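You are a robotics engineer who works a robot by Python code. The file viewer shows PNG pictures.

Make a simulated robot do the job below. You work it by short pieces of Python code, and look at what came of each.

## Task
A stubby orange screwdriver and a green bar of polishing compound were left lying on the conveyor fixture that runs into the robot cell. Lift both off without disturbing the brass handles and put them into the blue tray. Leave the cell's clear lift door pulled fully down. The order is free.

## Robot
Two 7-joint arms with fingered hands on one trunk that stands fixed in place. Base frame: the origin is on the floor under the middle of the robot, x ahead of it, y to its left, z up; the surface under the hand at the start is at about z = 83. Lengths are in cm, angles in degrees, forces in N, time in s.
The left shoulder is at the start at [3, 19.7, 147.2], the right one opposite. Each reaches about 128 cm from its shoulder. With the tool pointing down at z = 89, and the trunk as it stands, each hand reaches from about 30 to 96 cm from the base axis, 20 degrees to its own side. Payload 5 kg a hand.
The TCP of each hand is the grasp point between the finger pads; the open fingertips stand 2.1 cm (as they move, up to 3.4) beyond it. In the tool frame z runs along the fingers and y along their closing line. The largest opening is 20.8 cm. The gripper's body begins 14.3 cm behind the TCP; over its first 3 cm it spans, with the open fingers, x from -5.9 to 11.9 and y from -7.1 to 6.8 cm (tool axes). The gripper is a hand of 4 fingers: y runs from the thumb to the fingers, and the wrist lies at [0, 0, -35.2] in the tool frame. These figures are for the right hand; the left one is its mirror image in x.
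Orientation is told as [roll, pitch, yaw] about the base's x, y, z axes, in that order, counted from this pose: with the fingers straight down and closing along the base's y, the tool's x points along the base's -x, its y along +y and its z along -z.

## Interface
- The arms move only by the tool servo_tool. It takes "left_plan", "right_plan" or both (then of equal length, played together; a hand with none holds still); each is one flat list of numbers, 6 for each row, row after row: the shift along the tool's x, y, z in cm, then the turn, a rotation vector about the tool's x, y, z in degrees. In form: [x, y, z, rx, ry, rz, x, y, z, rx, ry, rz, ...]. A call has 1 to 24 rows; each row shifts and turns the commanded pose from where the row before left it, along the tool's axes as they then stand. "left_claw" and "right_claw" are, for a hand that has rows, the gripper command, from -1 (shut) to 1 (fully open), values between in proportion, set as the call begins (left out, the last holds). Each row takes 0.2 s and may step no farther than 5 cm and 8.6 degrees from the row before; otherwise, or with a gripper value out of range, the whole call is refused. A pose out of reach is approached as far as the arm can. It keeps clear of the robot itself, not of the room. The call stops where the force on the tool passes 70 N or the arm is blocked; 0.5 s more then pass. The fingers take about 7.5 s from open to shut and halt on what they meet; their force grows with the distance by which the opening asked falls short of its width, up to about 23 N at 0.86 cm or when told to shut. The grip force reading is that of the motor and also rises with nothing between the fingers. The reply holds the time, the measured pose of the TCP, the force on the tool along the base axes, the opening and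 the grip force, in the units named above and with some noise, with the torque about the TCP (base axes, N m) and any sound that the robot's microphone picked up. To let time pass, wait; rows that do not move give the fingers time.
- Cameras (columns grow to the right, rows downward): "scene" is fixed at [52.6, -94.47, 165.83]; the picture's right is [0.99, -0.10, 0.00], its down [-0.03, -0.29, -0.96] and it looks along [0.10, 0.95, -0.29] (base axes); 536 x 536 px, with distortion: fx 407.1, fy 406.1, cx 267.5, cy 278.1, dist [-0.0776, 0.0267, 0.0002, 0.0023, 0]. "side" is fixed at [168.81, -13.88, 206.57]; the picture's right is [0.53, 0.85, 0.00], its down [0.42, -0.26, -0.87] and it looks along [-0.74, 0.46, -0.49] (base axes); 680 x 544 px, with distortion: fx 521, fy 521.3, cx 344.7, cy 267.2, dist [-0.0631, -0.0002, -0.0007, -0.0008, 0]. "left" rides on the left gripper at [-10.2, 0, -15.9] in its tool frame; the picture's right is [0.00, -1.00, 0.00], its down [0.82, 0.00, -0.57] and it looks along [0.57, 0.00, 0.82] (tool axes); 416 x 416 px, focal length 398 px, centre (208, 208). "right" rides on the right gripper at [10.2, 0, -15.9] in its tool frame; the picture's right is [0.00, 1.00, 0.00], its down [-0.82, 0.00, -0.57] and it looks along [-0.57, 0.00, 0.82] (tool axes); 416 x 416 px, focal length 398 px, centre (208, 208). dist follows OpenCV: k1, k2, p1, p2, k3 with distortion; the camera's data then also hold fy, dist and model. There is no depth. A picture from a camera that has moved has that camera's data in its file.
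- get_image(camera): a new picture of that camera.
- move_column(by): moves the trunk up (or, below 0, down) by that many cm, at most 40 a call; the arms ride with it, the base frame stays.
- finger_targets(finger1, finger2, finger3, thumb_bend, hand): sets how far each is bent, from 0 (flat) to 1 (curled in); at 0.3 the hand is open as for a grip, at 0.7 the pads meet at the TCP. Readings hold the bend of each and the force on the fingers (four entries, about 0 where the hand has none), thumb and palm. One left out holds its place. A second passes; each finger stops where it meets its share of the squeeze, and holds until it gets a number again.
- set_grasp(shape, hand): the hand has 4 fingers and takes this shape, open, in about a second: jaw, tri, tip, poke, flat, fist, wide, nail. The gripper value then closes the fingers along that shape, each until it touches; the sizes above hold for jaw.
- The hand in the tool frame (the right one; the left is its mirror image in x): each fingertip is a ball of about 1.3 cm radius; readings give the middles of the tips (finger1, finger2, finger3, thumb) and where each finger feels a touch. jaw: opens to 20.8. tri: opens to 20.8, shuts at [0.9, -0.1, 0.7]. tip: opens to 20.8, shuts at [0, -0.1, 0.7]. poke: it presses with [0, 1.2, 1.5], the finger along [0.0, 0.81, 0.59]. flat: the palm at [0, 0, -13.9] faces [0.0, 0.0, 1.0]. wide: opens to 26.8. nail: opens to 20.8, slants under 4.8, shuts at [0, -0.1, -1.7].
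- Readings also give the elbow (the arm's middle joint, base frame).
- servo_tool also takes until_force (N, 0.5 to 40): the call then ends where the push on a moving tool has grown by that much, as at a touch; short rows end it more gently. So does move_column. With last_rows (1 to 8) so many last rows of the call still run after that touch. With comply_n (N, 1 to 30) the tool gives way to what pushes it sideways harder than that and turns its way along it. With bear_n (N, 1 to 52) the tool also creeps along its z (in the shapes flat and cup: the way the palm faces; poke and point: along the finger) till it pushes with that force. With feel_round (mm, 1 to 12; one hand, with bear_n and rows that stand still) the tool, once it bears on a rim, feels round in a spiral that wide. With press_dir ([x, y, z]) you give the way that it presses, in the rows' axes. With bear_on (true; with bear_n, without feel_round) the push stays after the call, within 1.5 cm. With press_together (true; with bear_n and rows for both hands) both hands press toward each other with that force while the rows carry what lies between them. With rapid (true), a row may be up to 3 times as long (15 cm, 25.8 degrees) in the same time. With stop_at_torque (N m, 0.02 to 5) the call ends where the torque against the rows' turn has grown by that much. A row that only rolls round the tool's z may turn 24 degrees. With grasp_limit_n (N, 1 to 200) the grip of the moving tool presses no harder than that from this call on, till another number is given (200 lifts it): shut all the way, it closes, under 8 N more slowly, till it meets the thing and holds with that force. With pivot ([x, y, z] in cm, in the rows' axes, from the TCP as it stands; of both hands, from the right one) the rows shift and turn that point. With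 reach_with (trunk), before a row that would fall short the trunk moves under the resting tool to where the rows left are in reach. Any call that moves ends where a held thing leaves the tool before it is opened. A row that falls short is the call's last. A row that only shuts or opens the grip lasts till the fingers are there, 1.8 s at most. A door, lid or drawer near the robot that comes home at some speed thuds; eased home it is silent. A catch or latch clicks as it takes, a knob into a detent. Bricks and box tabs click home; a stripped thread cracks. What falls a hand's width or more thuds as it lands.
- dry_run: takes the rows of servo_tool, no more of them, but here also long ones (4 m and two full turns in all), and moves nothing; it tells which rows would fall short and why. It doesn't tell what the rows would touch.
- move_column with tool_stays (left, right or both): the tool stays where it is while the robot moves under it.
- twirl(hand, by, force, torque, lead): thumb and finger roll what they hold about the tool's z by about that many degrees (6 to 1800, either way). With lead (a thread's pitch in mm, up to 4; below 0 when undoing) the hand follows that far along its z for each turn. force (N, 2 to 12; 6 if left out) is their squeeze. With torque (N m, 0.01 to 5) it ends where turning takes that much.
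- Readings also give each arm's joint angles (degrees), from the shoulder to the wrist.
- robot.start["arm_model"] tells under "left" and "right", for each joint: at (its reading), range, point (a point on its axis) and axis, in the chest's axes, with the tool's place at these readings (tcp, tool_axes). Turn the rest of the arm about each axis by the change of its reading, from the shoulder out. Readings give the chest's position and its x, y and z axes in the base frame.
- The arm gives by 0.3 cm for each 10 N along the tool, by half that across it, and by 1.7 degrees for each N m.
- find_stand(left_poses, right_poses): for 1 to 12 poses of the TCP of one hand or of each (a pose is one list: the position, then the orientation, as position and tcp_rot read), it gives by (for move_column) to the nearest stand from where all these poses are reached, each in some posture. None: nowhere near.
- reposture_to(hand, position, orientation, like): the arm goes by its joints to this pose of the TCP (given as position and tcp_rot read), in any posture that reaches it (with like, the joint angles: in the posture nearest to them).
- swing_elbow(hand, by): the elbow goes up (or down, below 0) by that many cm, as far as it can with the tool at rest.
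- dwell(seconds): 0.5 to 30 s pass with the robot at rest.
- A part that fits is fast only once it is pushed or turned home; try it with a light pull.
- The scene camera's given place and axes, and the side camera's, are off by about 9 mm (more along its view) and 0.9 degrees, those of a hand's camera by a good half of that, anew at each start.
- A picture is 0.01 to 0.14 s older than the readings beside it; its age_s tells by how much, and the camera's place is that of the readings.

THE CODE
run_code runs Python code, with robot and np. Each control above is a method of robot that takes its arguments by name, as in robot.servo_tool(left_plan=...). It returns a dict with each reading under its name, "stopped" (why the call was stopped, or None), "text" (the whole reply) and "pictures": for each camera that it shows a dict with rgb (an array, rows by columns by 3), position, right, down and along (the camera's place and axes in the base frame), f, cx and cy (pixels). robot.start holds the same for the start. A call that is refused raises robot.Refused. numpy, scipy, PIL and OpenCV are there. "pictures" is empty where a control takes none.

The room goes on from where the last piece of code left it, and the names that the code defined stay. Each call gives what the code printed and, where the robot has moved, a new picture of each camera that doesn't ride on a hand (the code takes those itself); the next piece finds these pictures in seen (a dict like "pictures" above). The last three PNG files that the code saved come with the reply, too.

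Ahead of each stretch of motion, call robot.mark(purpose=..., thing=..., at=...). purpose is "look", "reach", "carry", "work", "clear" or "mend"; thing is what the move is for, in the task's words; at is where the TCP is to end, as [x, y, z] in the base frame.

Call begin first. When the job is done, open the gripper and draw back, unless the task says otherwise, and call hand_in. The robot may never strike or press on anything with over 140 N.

Request:
begin()

```text
The code runs in /workdir/runs/start0.
clock: 0.0
left_position: [27.81, 35.76, 155.13]
left_tcp_rot: [0.0, 0.2, 0.0]
left_wrist_force: [0.3, -0.4, 0.0]
left_torque: [-0.02, 0.01, 0.02]
left_grip_width: 20.78
left_gripper_force: 0.1
left_shape: jaw
left_bend: [0.3, 0.3, 0.3, 0.3]
left_finger forces: [0.0, 0.0, 0.0, 0.0, 0.0, 0.0]
left_fingertips: [[-3.66, 11.66, 0.79], [-0.09, 11.71, 0.86], [3.68, 11.68, 0.83], [0.01, -11.99, 0.65]]
left_joint angles: [16.5, -30.2, 9.0, 121.8, -15.4, 85.1, 82.3]
left_elbow: [-16.29, 28.47, 190.29]
right_position: [64.98, 6.12, 157.43]
right_tcp_rot: [-0.1, 0.1, 0.0]
right_wrist_force: [-0.3, -0.6, -0.2]
right_torque: [-0.02, -0.01, 0.01]
right_grip_width: 20.79
right_gripper_force: 0.1
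right_shape: jaw
right_bend: [0.3, 0.3, 0.3, 0.3]
right_finger forces: [0.1, 0.0, 0.0, 0.0, 0.1, 0.0]
right_fingertips: [[3.77, 11.6, 0.9], [0.02, 11.59, 0.9], [-3.65, 11.64, 0.92], [0.0, -11.92, 0.65]]
right_joint angles: [-37.1, 32.4, -7.1, 68.5, -13.3, 89.7, -58.0]
right_elbow: [26.53, -16.57, 188.88]
trunk travel left (down, up): [-32.4, 16.6]
chest position: [0.25, 0.15, 146.89]
chest axes: [[1.0, 0.0, -0.0022], [0.0, 1.0, -0.0013], [0.0022, 0.0013, 1.0]]
at 0 s; pictures: scene, side
```

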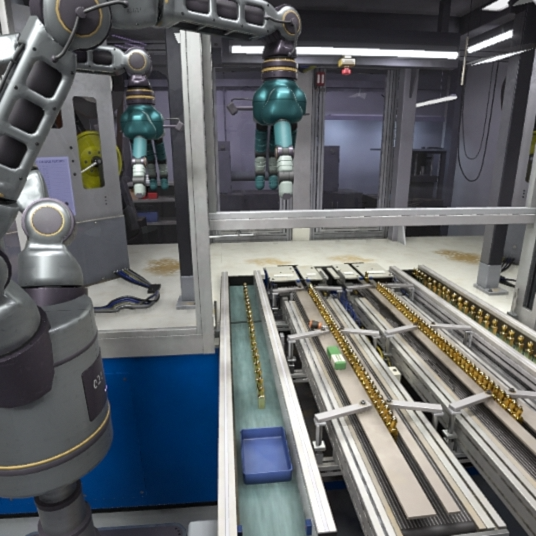

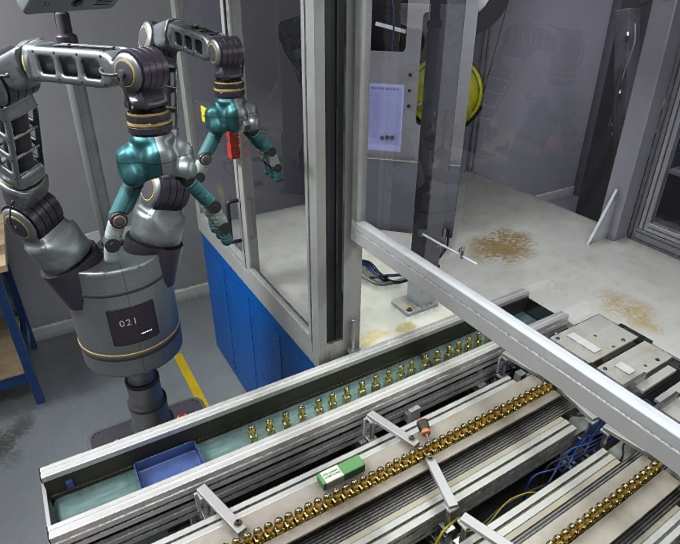

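```python
from PIL import Image
import cv2, json
print(robot.start.keys())
P={}
for c in ['scene','side','left','right']:
    r=robot.get_image(camera=c)
    p=r['pictures'][c]; P[c]=p
    print(c,{k:v for k,v in p.items() if k!='rgb'})
def save(p,name,box=None,s=2):
    im=Image.fromarray(np.asarray(p['rgb']).astype(np.uint8))
    if box: im=im.crop(box)
    im=im.resize((int(im.width*s),int(im.height*s)),Image.LANCZOS); im.save(name)
save(P['scene'],'scene.png',s=2.2);save(P['side'],'side.png',s=2)
im=np.hstack([P['left']['rgb'],P['right']['rgb']]); save({'rgb':im},'hands.png',s=2)
print(robot.start['arm_model'])
```

```text
dict_keys(['stopped', 'text', 'clock', 'left_position', 'left_tcp_rot', 'left_wrist_force', 'left_torque', 'left_grip_width', 'left_gripper_force', 'left_shape', 'left_bend', 'left_finger forces', 'left_fingertips', 'left_joint angles', 'left_elbow', 'right_position', 'right_tcp_rot', 'right_wrist_force', 'right_torque', 'right_grip_width', 'right_gripper_force', 'right_shape', 'right_bend', 'right_finger forces', 'right_fingertips', 'right_joint angles', 'right_elbow', 'trunk travel left (down, up)', 'chest position', 'chest axes', 'pictures', 'arm_model'])
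scene {'position': array([ 52.6 , -94.47, 165.83]), 'right': array([ 0.995 , -0.0995,  0.    ]), 'down': array([-0.0294, -0.2935, -0.9555]), 'along': array([ 0.0951,  0.9508, -0.295 ]), 'f': 407.1, 'cx': 267.5, 'cy': 278.1, 'fy': 406.1, 'dist': array([-0.0776,  0.0267,  0.0002,  0.0023,  0.    ]), 'model': 'radial', 'age_s': 0.071}
side {'position': array([168.81, -13.88, 206.57]), 'right': array([0.5268, 0.85  , 0.    ]), 'down': array([ 0.4187, -0.2595, -0.8703]), 'along': array([-0.7397,  0.4585, -0.4926]), 'f': 521.0, 'cx': 344.7, 'cy': 267.2, 'fy': 521.3, 'dist': array([-0.0631, -0.0002, -0.0007, -0.0008,  0.    ]), 'model': 'radial', 'age_s': 0.115}
left {'position': array([ 38.  ,  35.86, 171.34]), 'right': array([ 0.0036, -1.    ,  0.002 ]), 'down': array([-0.8205, -0.0018,  0.5716]), 'along': array([-0.5716, -0.0037, -0.8205]), 'f': 397.6, 'cx': 208.0, 'cy': 208.0, 'age_s': 0.037}
right {'position': array([ 54.81,   6.29, 173.32]), 'right': array([ 3.9e-03,  1.0e+00, -9.0e-04]), 'down': array([ 0.8215, -0.0027,  0.5702]), 'along': array([ 0.5702, -0.003 , -0.8215]), 'f': 397.6, 'cx': 208.0, 'cy': 208.0, 'age_s': 0.022}
{'left': {'at': [16.48, -30.24, 8.97, 121.82, -15.35, 85.14, 82.28], 'range': [[-129.0, 129.0], [-84.0, 118.0], [-147.0, 147.0], [2.0, 147.0], [-164.0, 164.0], [-115.0, 115.0], [-172.0, 172.0]], 'point': [[2.71, 13.41, -16.53], [2.67, 19.49, 0.2], [-4.28, 21.8, 12.54], [-16.81, 28.29, 43.22], [-2.67, 31.35, 46.21], [26.99, 35.37, 43.77], [27.01, 35.37, 36.77]], 'axis': [[-0.0021, 0.3416, 0.9398], [-0.283, 0.9012, -0.3282], [0.4848, -0.1609, -0.8597], [-0.1506, 0.9529, -0.2632], [-0.9877, -0.1336, 0.0813], [-0.134, 0.991, 0.0007], [-0.0032, -0.0011, 1.0]], 'slides': [False, False, False, False, False, False, False], 'tcp': [27.11, 35.4, 8.55], 'tool_axes':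 [[-1.0, 0.0003, -0.0032], [0.0003, 1.0, 0.0011], [0.0032, 0.0011, -1.0]]}, 'right': {'at': [-37.11, 32.39, -7.13, 68.5, -13.34, 89.72, -58.0], 'range': [[-129.0, 129.0], [-84.0, 118.0], [-147.0, 147.0], [2.0, 147.0], [-164.0, 164.0], [-115.0, 115.0], [-172.0, 172.0]], 'point': [[2.71, -13.76, -16.56], [2.67, -19.88, 0.15], [8.78, -19.7, 13.14], [26.22, -16.83, 41.91], [38.73, -10.18, 46.08], [64.2, 5.73, 46.05], [64.22, 5.75, 39.05]], 'axis': [[0.0021, 0.3442, -0.9389], [-0.604, 0.7487, 0.2731], [0.4252, 0.0129, 0.905], [-0.5156, 0.8252, 0.2305], [0.848, 0.5301, -0.001], [-0.5301, 0.848, -0.0003], [0.0034, 0.0018, -1.0]], 'slides': [False, False, False, False, False, False, False], 'tcp': [64.32, 5.8, 10.84], 'tool_axes': [[-1.0, -0.0002, -0.0034], [-0.0002, 1.0, 0.0018], [0.0034, 0.0018, -1.0]]}}
at 0 s; pictures: scene.png, side.png, hands.png
```

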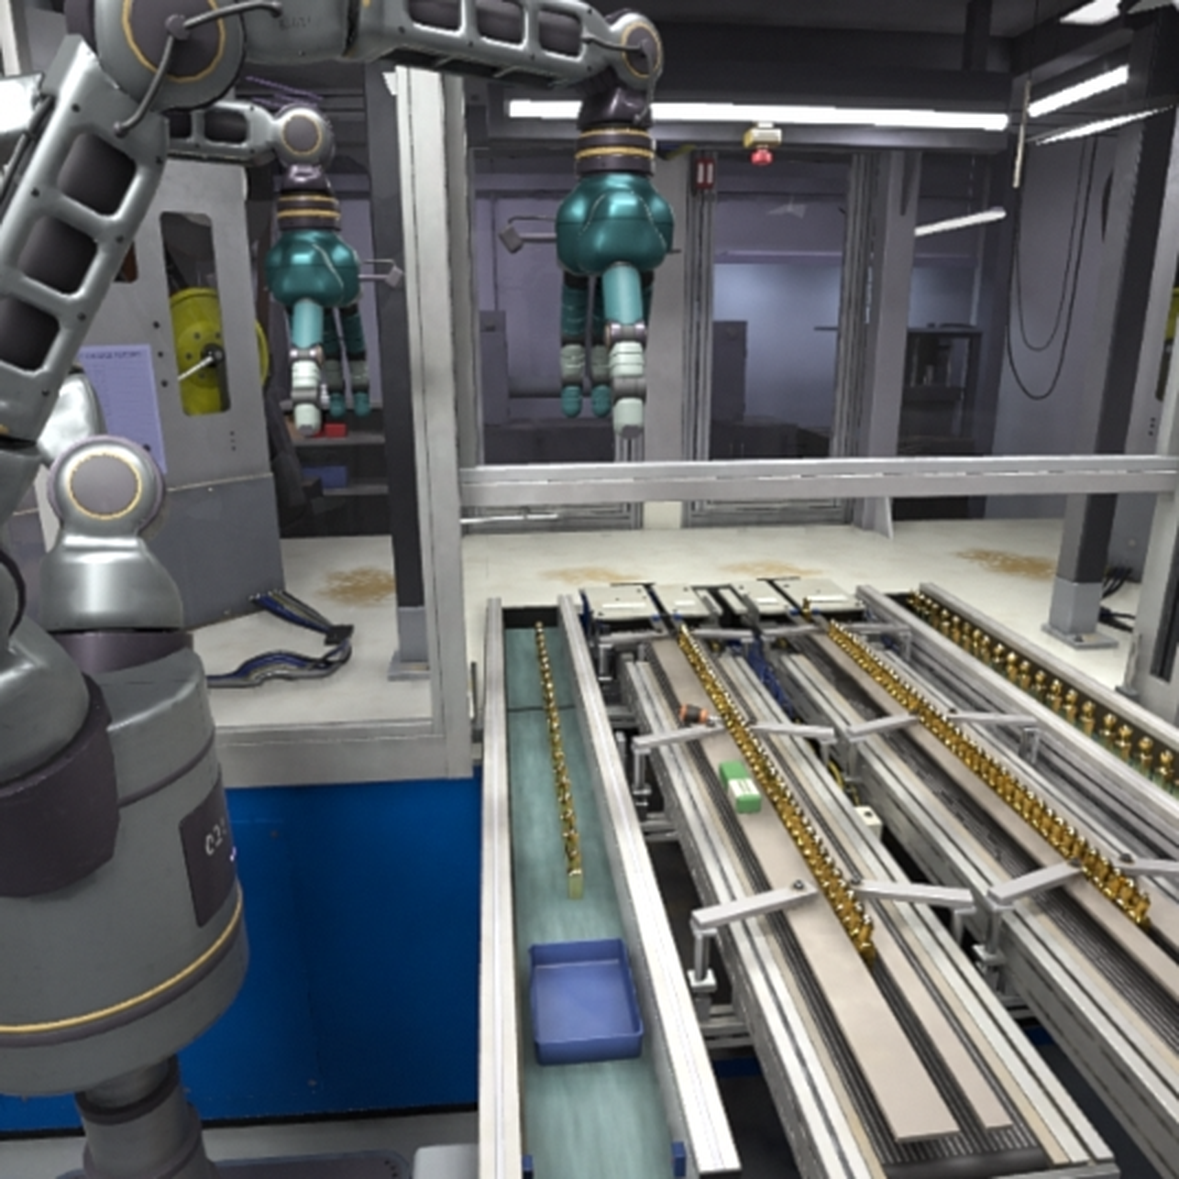

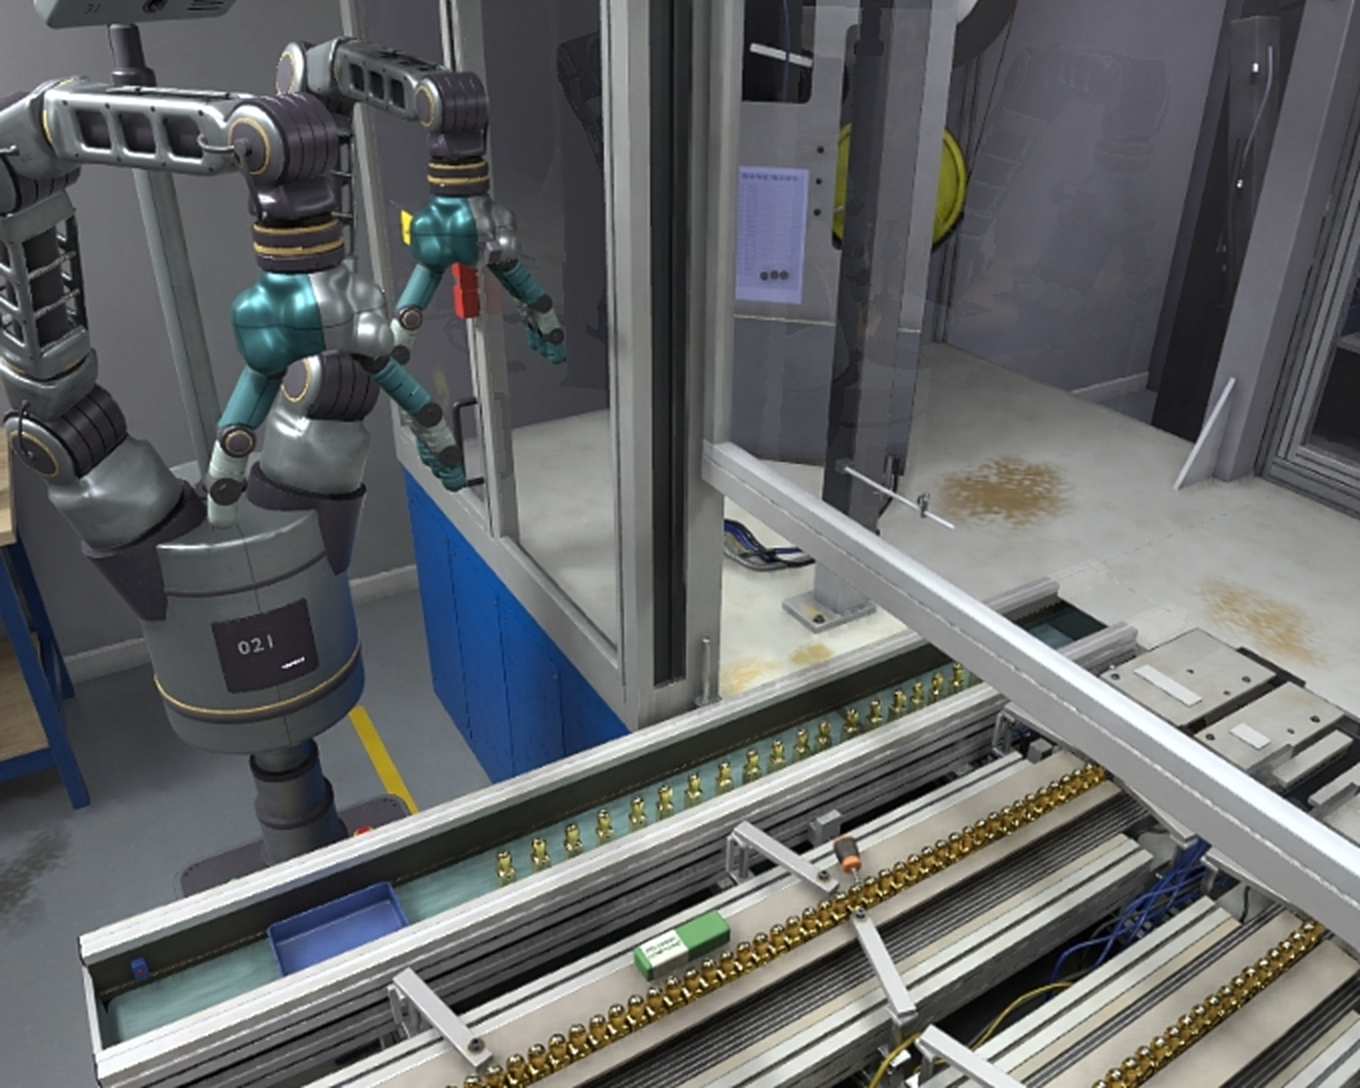

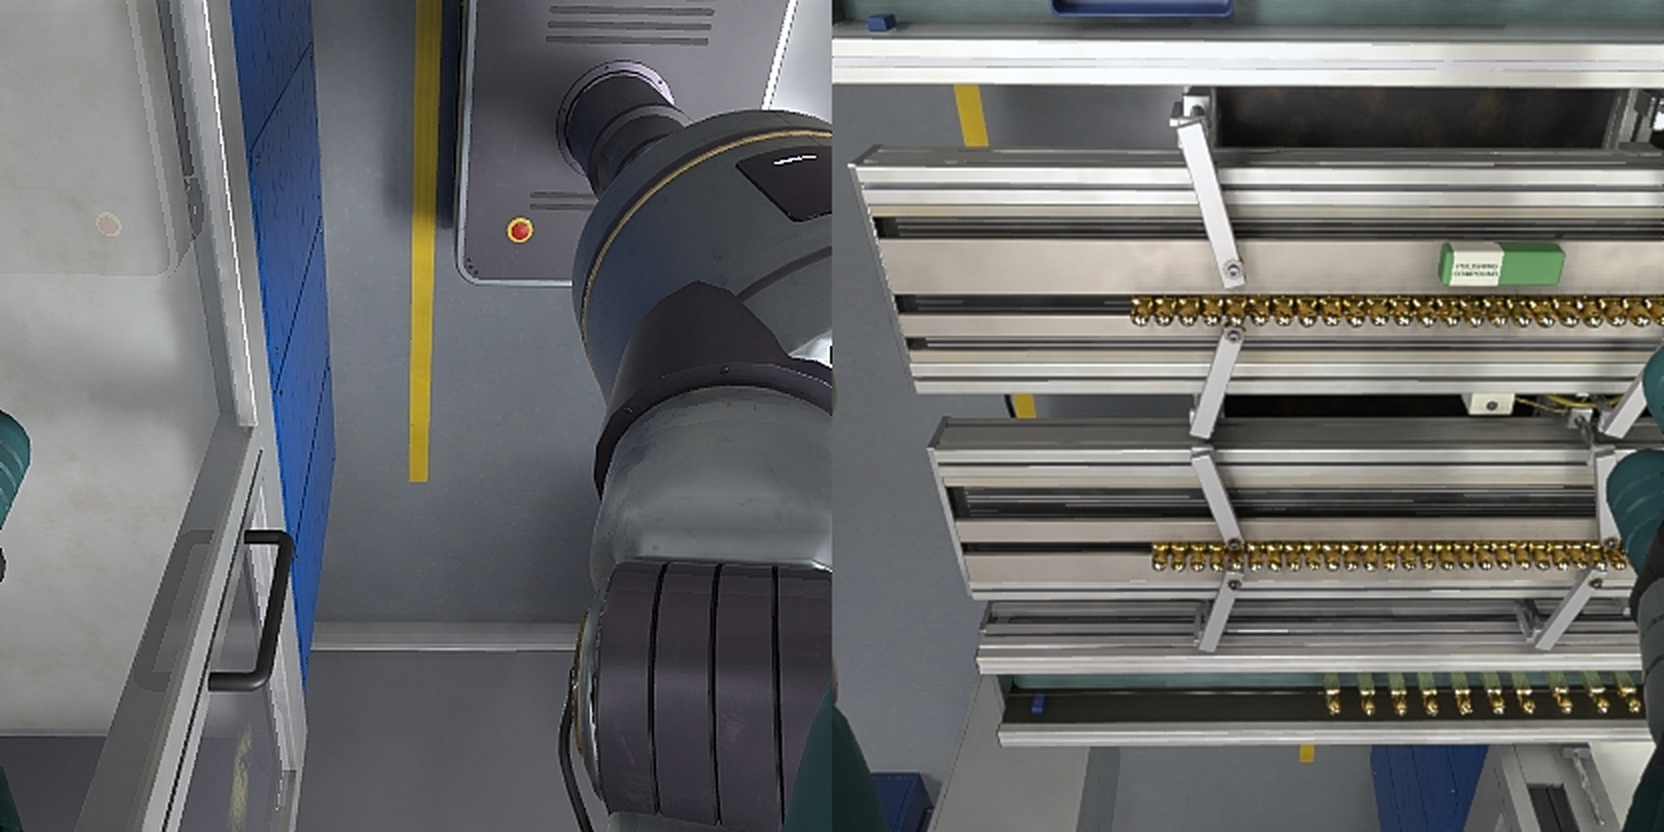

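```python
save(P['scene'],'a.png',box=(270,290,400,400),s=9)
save(P['side'],'b.png',box=(300,390,480,510),s=7)
save(P['side'],'c.png',box=(300,150,680,480),s=3.5)
```

```text
at 0 s; pictures: a.png, b.png, c.png
```

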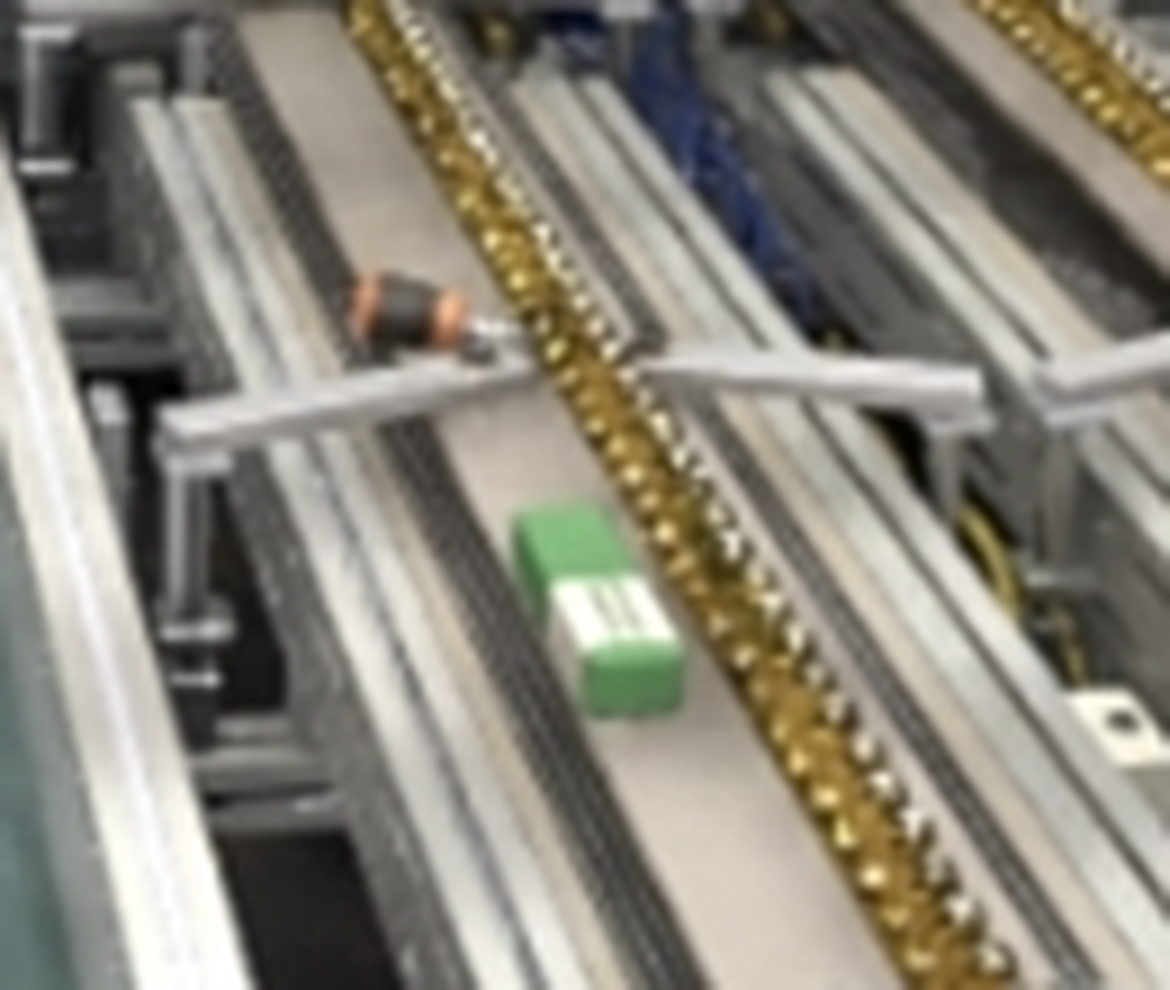

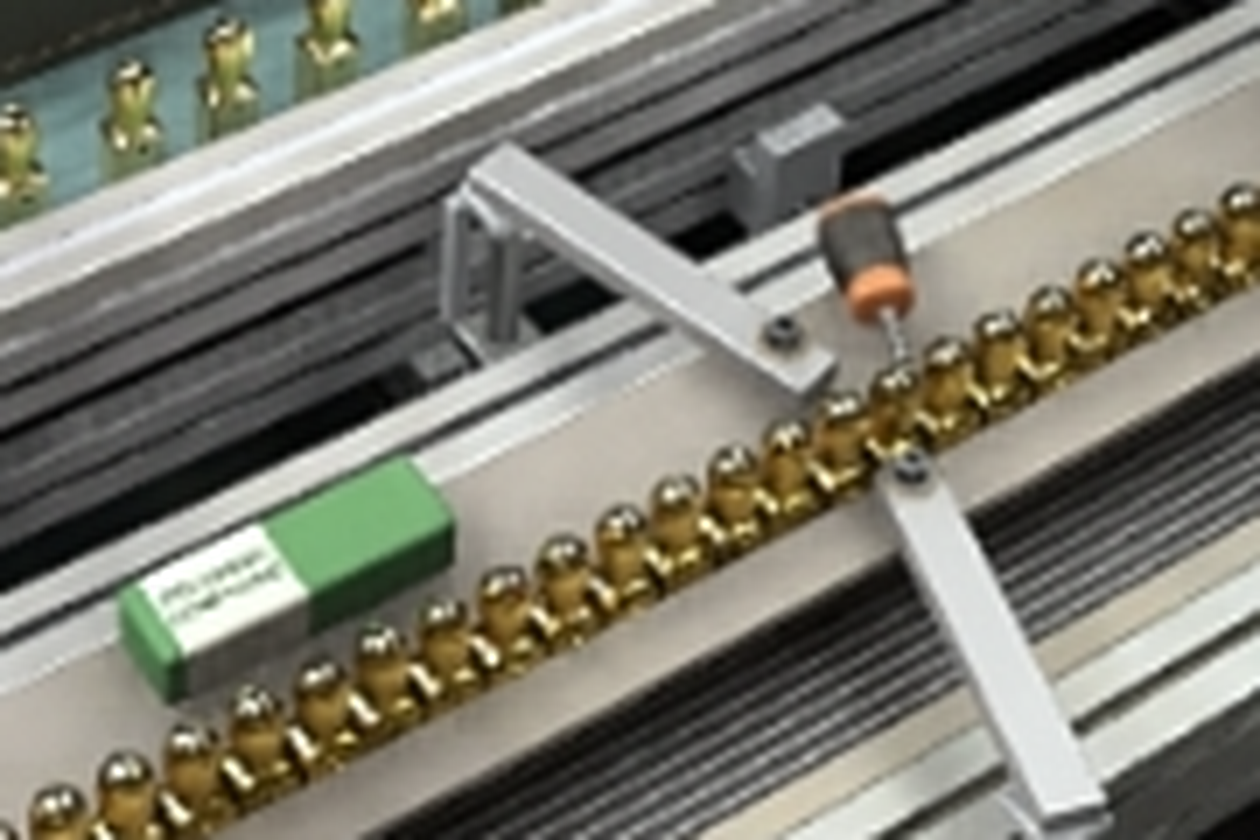

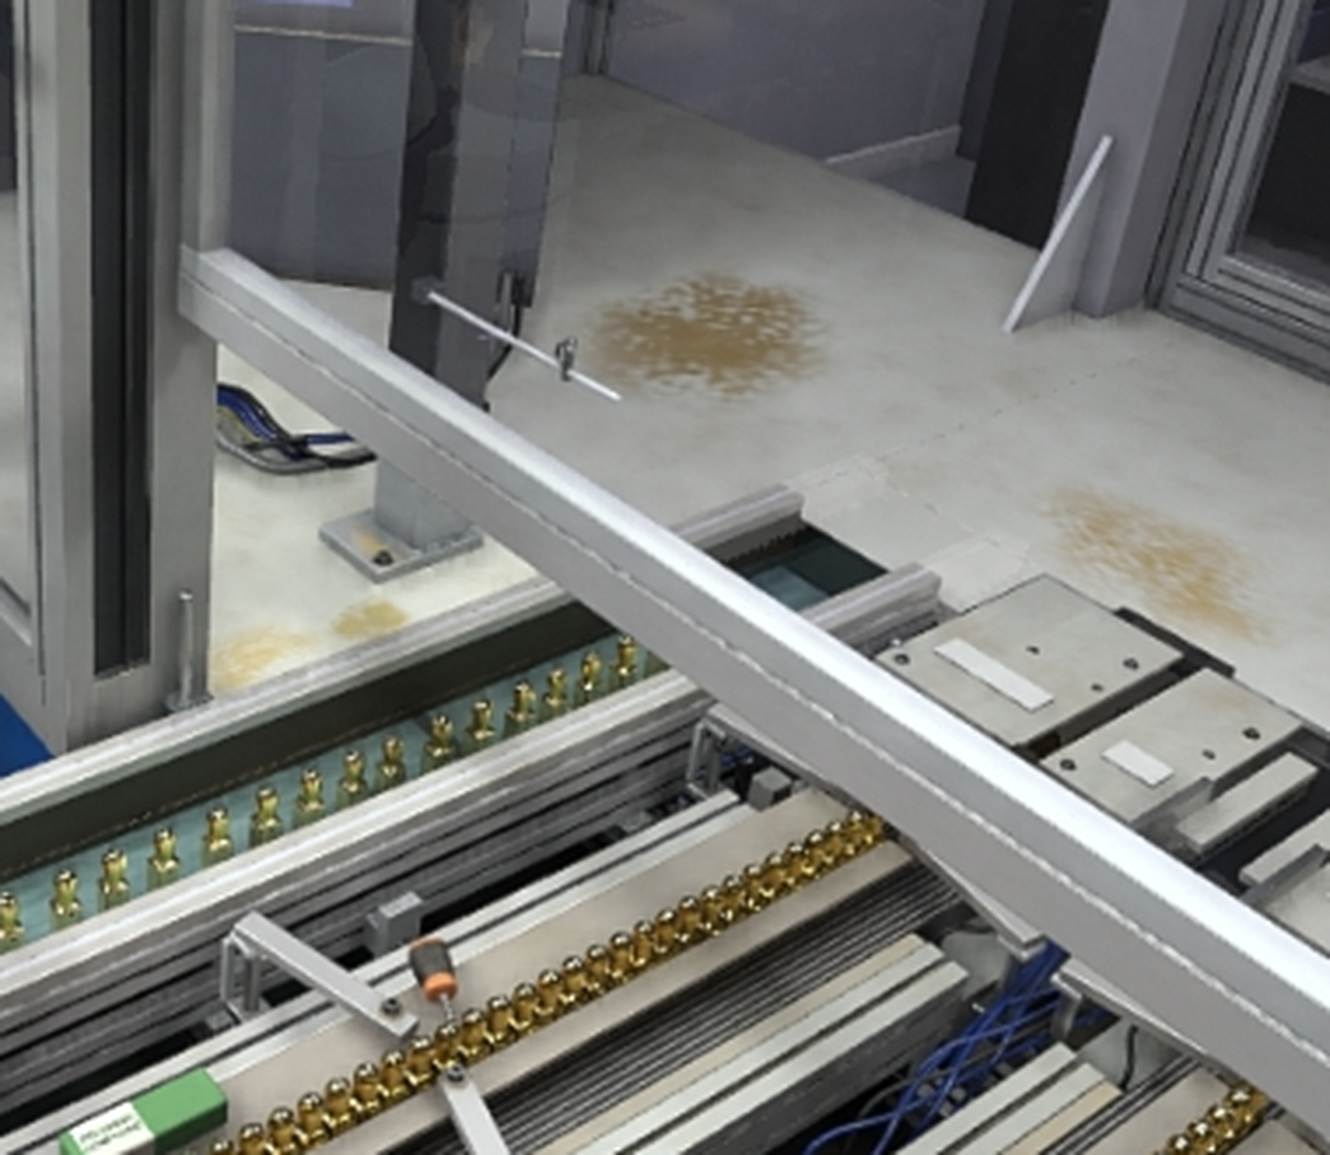

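```python
def ray(p,uv):
    K=np.array([[p['f'],0,p['cx']],[0,p.get('fy',p['f']),p['cy']],[0,0,1.]])
    d=np.array(p.get('dist',np.zeros(5)),float)
    x,y=cv2.undistortPoints(np.array([[uv]],float),K,d)[0,0]
    v=x*np.array(p['right'])+y*np.array(p['down'])+np.array(p['along'])
    return np.array(p['position'],float),v/np.linalg.norm(v)
def proj(p,X):
    X=np.atleast_2d(np.array(X,float))-p['position']
    R=np.array([p['right'],p['down'],p['along']])
    K=np.array([[p['f'],0,p['cx']],[0,p.get('fy',p['f']),p['cy']],[0,0,1.]])
    d=np.array(p.get('dist',np.zeros(5)),float)
    return cv2.projectPoints(X@R.T,np.zeros(3),np.zeros(3),K,d)[0][:,0]
def tri(*obs):
    A=np.zeros((3,3));b=np.zeros(3);rs=[]
    for p,uv in obs:
        o,v=ray(p,uv);M=np.eye(3)-np.outer(v,v);A+=M;b+=M@o;rs.append((o,M))
    X=np.linalg.solve(A,b)
    return X.round(2),[round(float(np.linalg.norm(M@(X-o))),2) for o,M in rs]
def onplane(p,uv,val,ax=2):
    o,v=ray(p,uv);return (o+v*(val-o[ax])/v[ax]).round(2)
def z(uv,box,s): return (box[0]+uv[0]/s-0.5,box[1]+uv[1]/s-0.5)
sc,sd,rr=P['scene'],P['side'],P['right']
A=lambda u,v:(sc,z((u,v),(270,290),9)); B=lambda u,v:(sd,z((u,v),(300,390),7)); C=lambda u,v:(sd,z((u,v),(300,150),3.5))
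S=lambda u,v:(sc,z((u,v),(0,0),2.2)); D=lambda u,v:(sd,z((u,v),(0,0),2)); H=lambda u,v:(rr,z((u-832,v),(0,0),2))
print('bar top -x+y',tri(A(515,512),B(408,455),H(1562,246)),tri(A(515,512),B(408,455)))
print('bar top +x+y',tri(A(603,505),B(455,515),H(1564,284)))
print('bar top -x-y',tri(A(582,655),B(118,597),H(1444,248)))
print('bar top +x-y',tri(A(683,648),B(165,665),H(1440,285)))
print('sd butt',tri(A(355,305),B(850,210)))
print('sd front',tri(A(462,322),B(885,305)))
print('bolt',tri(A(480,348),B(783,330)))
print('bolt2',tri(S(799,885),D(476,1045),H(1233,270)),tri(S(799,885),D(476,1045)))
print('bracket end',tri(A(163,412),B(507,145)))
print('tray -x+y',tri(S(530,945),D(390,882)))
print('tray -x-y',tri(S(537,1039),D(268,925)))
print('door left top',tri(S(462,468),C(195,255)))
print('door left bot',tri(S(462,505),C(190,320)))
print('pin top',tri(S(473,662),C(186,595)))
print('pin bot',tri(S(474,735),C(186,700)))
print('thumb',tri(S(629,422),D(224,516)), robot.start['right_position'],robot.start['right_fingertips'])
save(sc,'a.png',box=(180,180,300,380),s=6)
save(sc,'b.png',box=(416,150,536,380),s=5)
save(sd,'c.png',box=(300,190,420,380),s=6)
```

```text
bar top -x+y (array([88.44, 39.51, 95.35]), [1.39, 1.08, 1.19]) (array([88.98, 39.87, 95.79]), [1.04, 1.04])
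bar top +x+y (array([92.21, 39.78, 95.71]), [1.07, 1.02, 0.59])
bar top -x-y (array([88.3 , 27.02, 95.54]), [1.42, 1.23, 0.95])
bar top +x-y (array([92.21, 26.92, 95.86]), [1.25, 1.08, 0.75])
sd butt (array([87.02, 63.02, 94.92]), [1.37, 1.37])
sd front (array([91.76, 61.05, 94.73]), [1.34, 1.34])
bolt (array([91.37, 56.06, 95.72]), [1.25, 1.25])
bolt2 (array([90.76,  4.62, 95.11]), [0.83, 0.76, 0.65]) (array([91.17,  4.73, 95.4 ]), [0.69, 0.69])
bracket end (array([76.24, 53.13, 94.59]), [1.23, 1.23])
tray -x+y (array([54.93,  5.  , 88.41]), [0.61, 0.61])
tray -x-y (array([ 54.88, -12.54,  89.18]), [0.31, 0.31])
door left top (array([ 46.69,  65.28, 142.09]), [1.93, 1.93])
door left bot (array([ 46.43,  65.06, 135.6 ]), [1.82, 1.82])
pin top (array([ 47.22,  64.58, 106.14]), [1.47, 1.47])
pin bot (array([46.39, 65.31, 91.49]), [0.68, 0.68])
thumb (array([ 65.64,  -5.62, 157.37]), [0.58, 0.58]) [64.98, 6.12, 157.43] [[3.77, 11.6, 0.9], [0.02, 11.59, 0.9], [-3.65, 11.64, 0.92], [0.0, -11.92, 0.65]]
at 0 s; pictures: a.png, b.png, c.png
```

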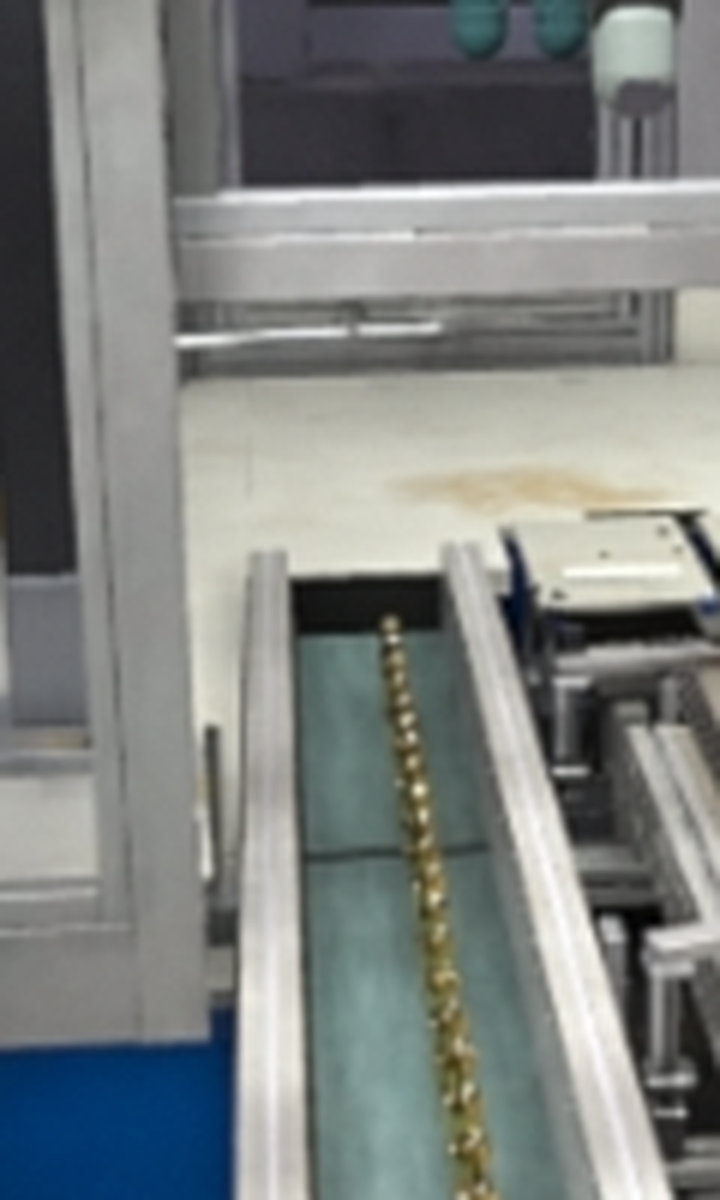

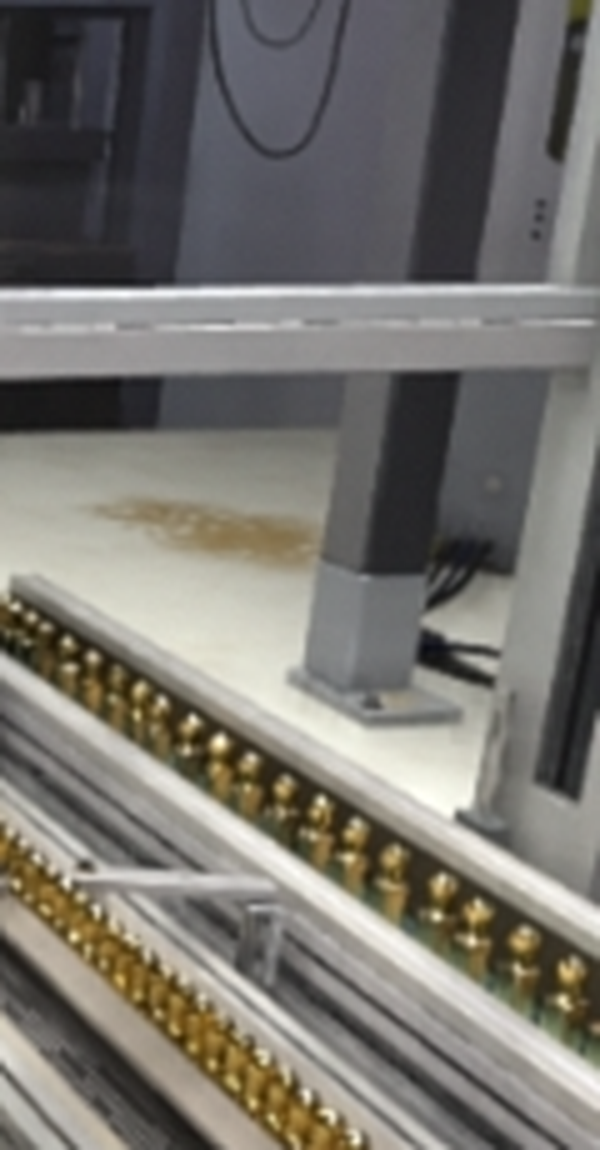

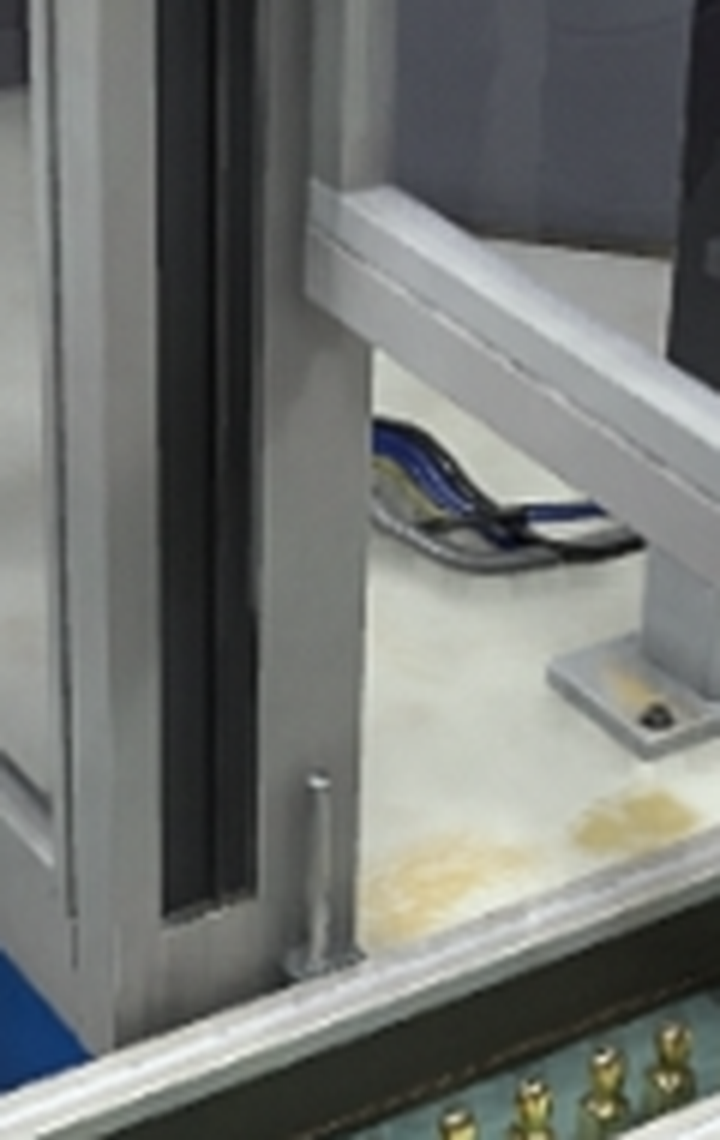

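```python
def avg(c,n=6):
    ps=[robot.get_image(camera=c)['pictures'][c] for _ in range(n)]
    p=dict(ps[0]); p['rgb']=np.mean([q['rgb'] for q in ps],0).round().astype(np.uint8)
    for k in ['position','right','down','along']: p[k]=np.mean([q[k] for q in ps],0)
    return p
P0={c:avg(c) for c in ['scene','side','left','right']}
sc,sd,rr,ll=P0['scene'],P0['side'],P0['right'],P0['left']
save(sc,'a.png',box=(100,0,330,230),s=5)
save(sd,'b.png',box=(80,20,310,280),s=5)
save(rr,'c.png',box=(100,0,416,240),s=4.5)
```

```text
at 0 s; pictures: a.png, b.png, c.png
```

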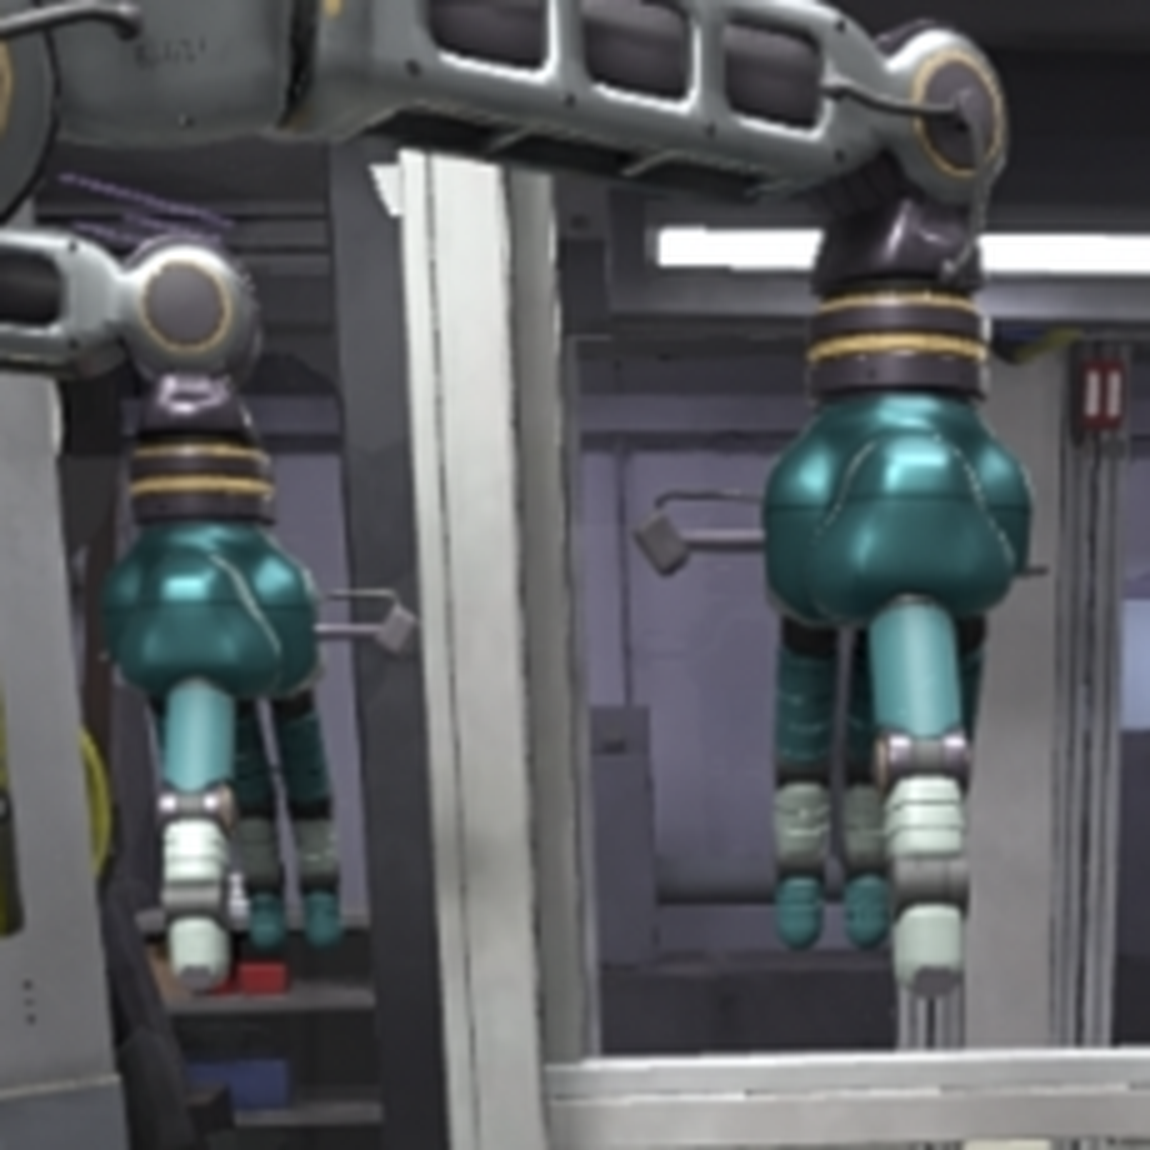

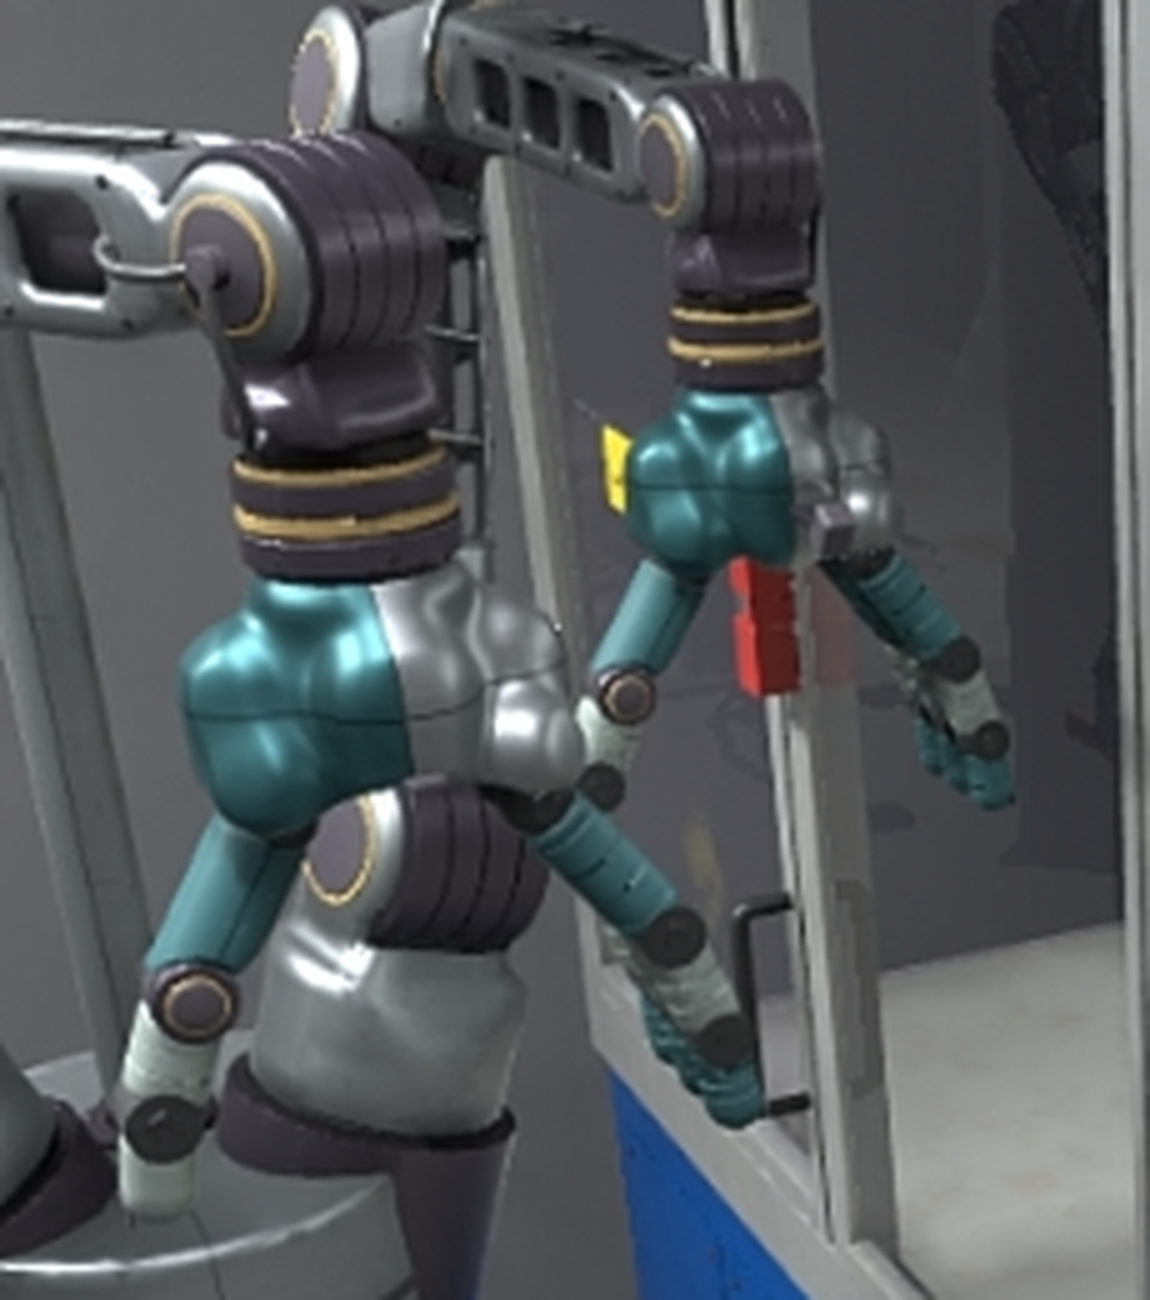

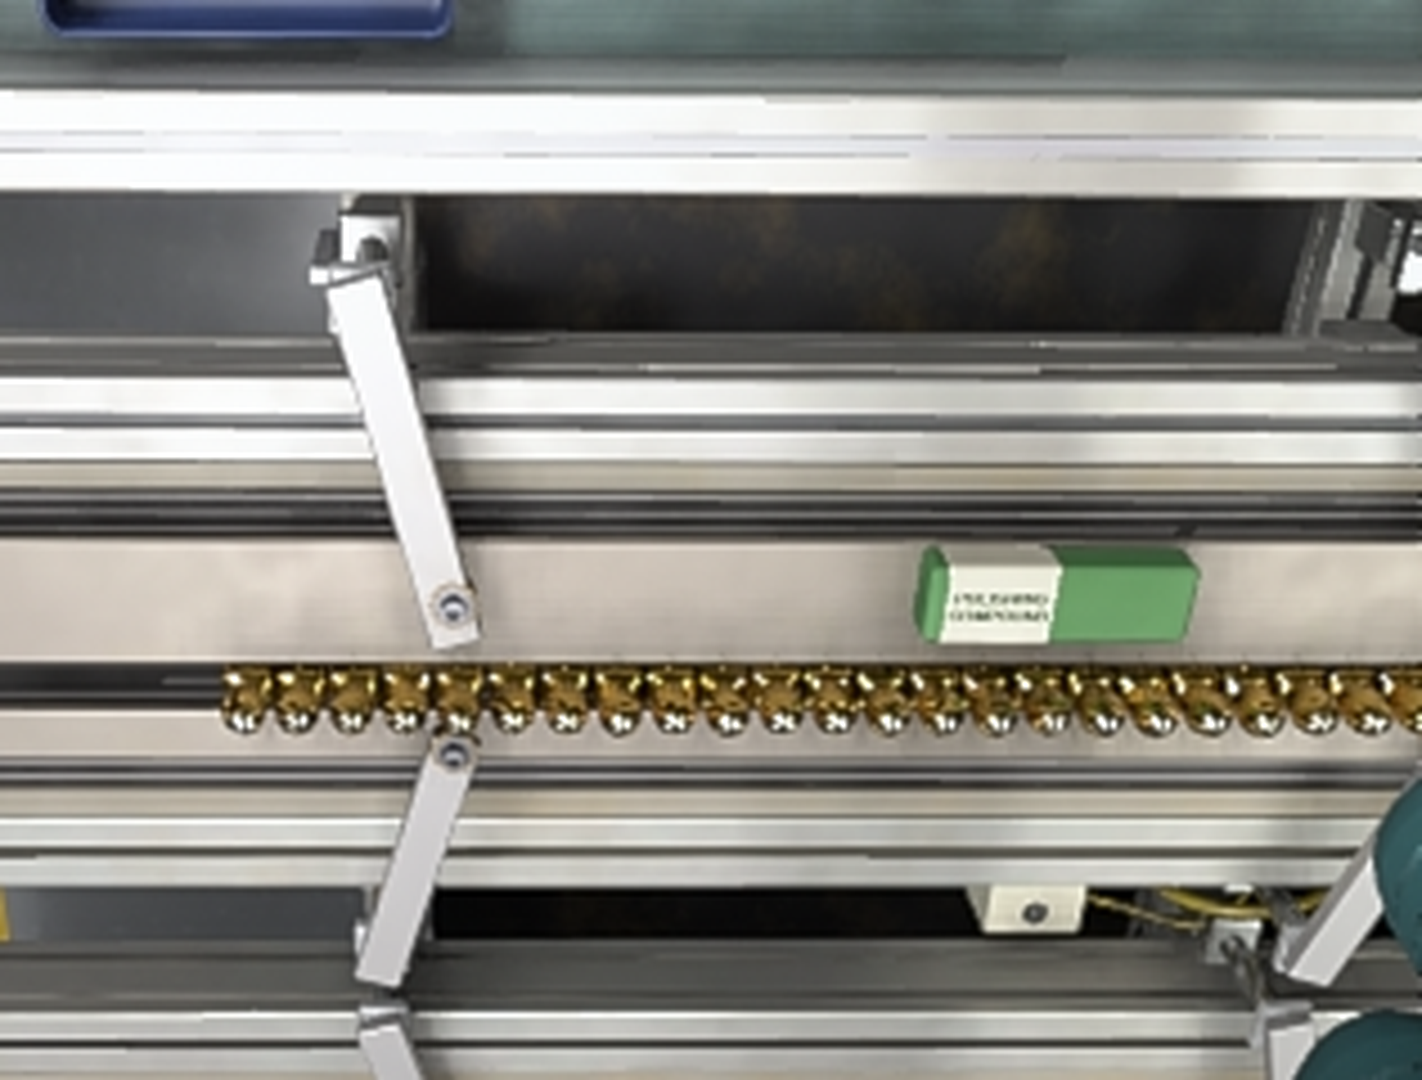

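```python
save(sc,'d.png',box=(210,300,536,536),s=4.5)
save(sd,'e.png',box=(30,380,330,544),s=5)
save(sd,'f.png',box=(330,380,630,544),s=5)
```

```text
at 0 s; pictures: d.png, e.png, f.png
```

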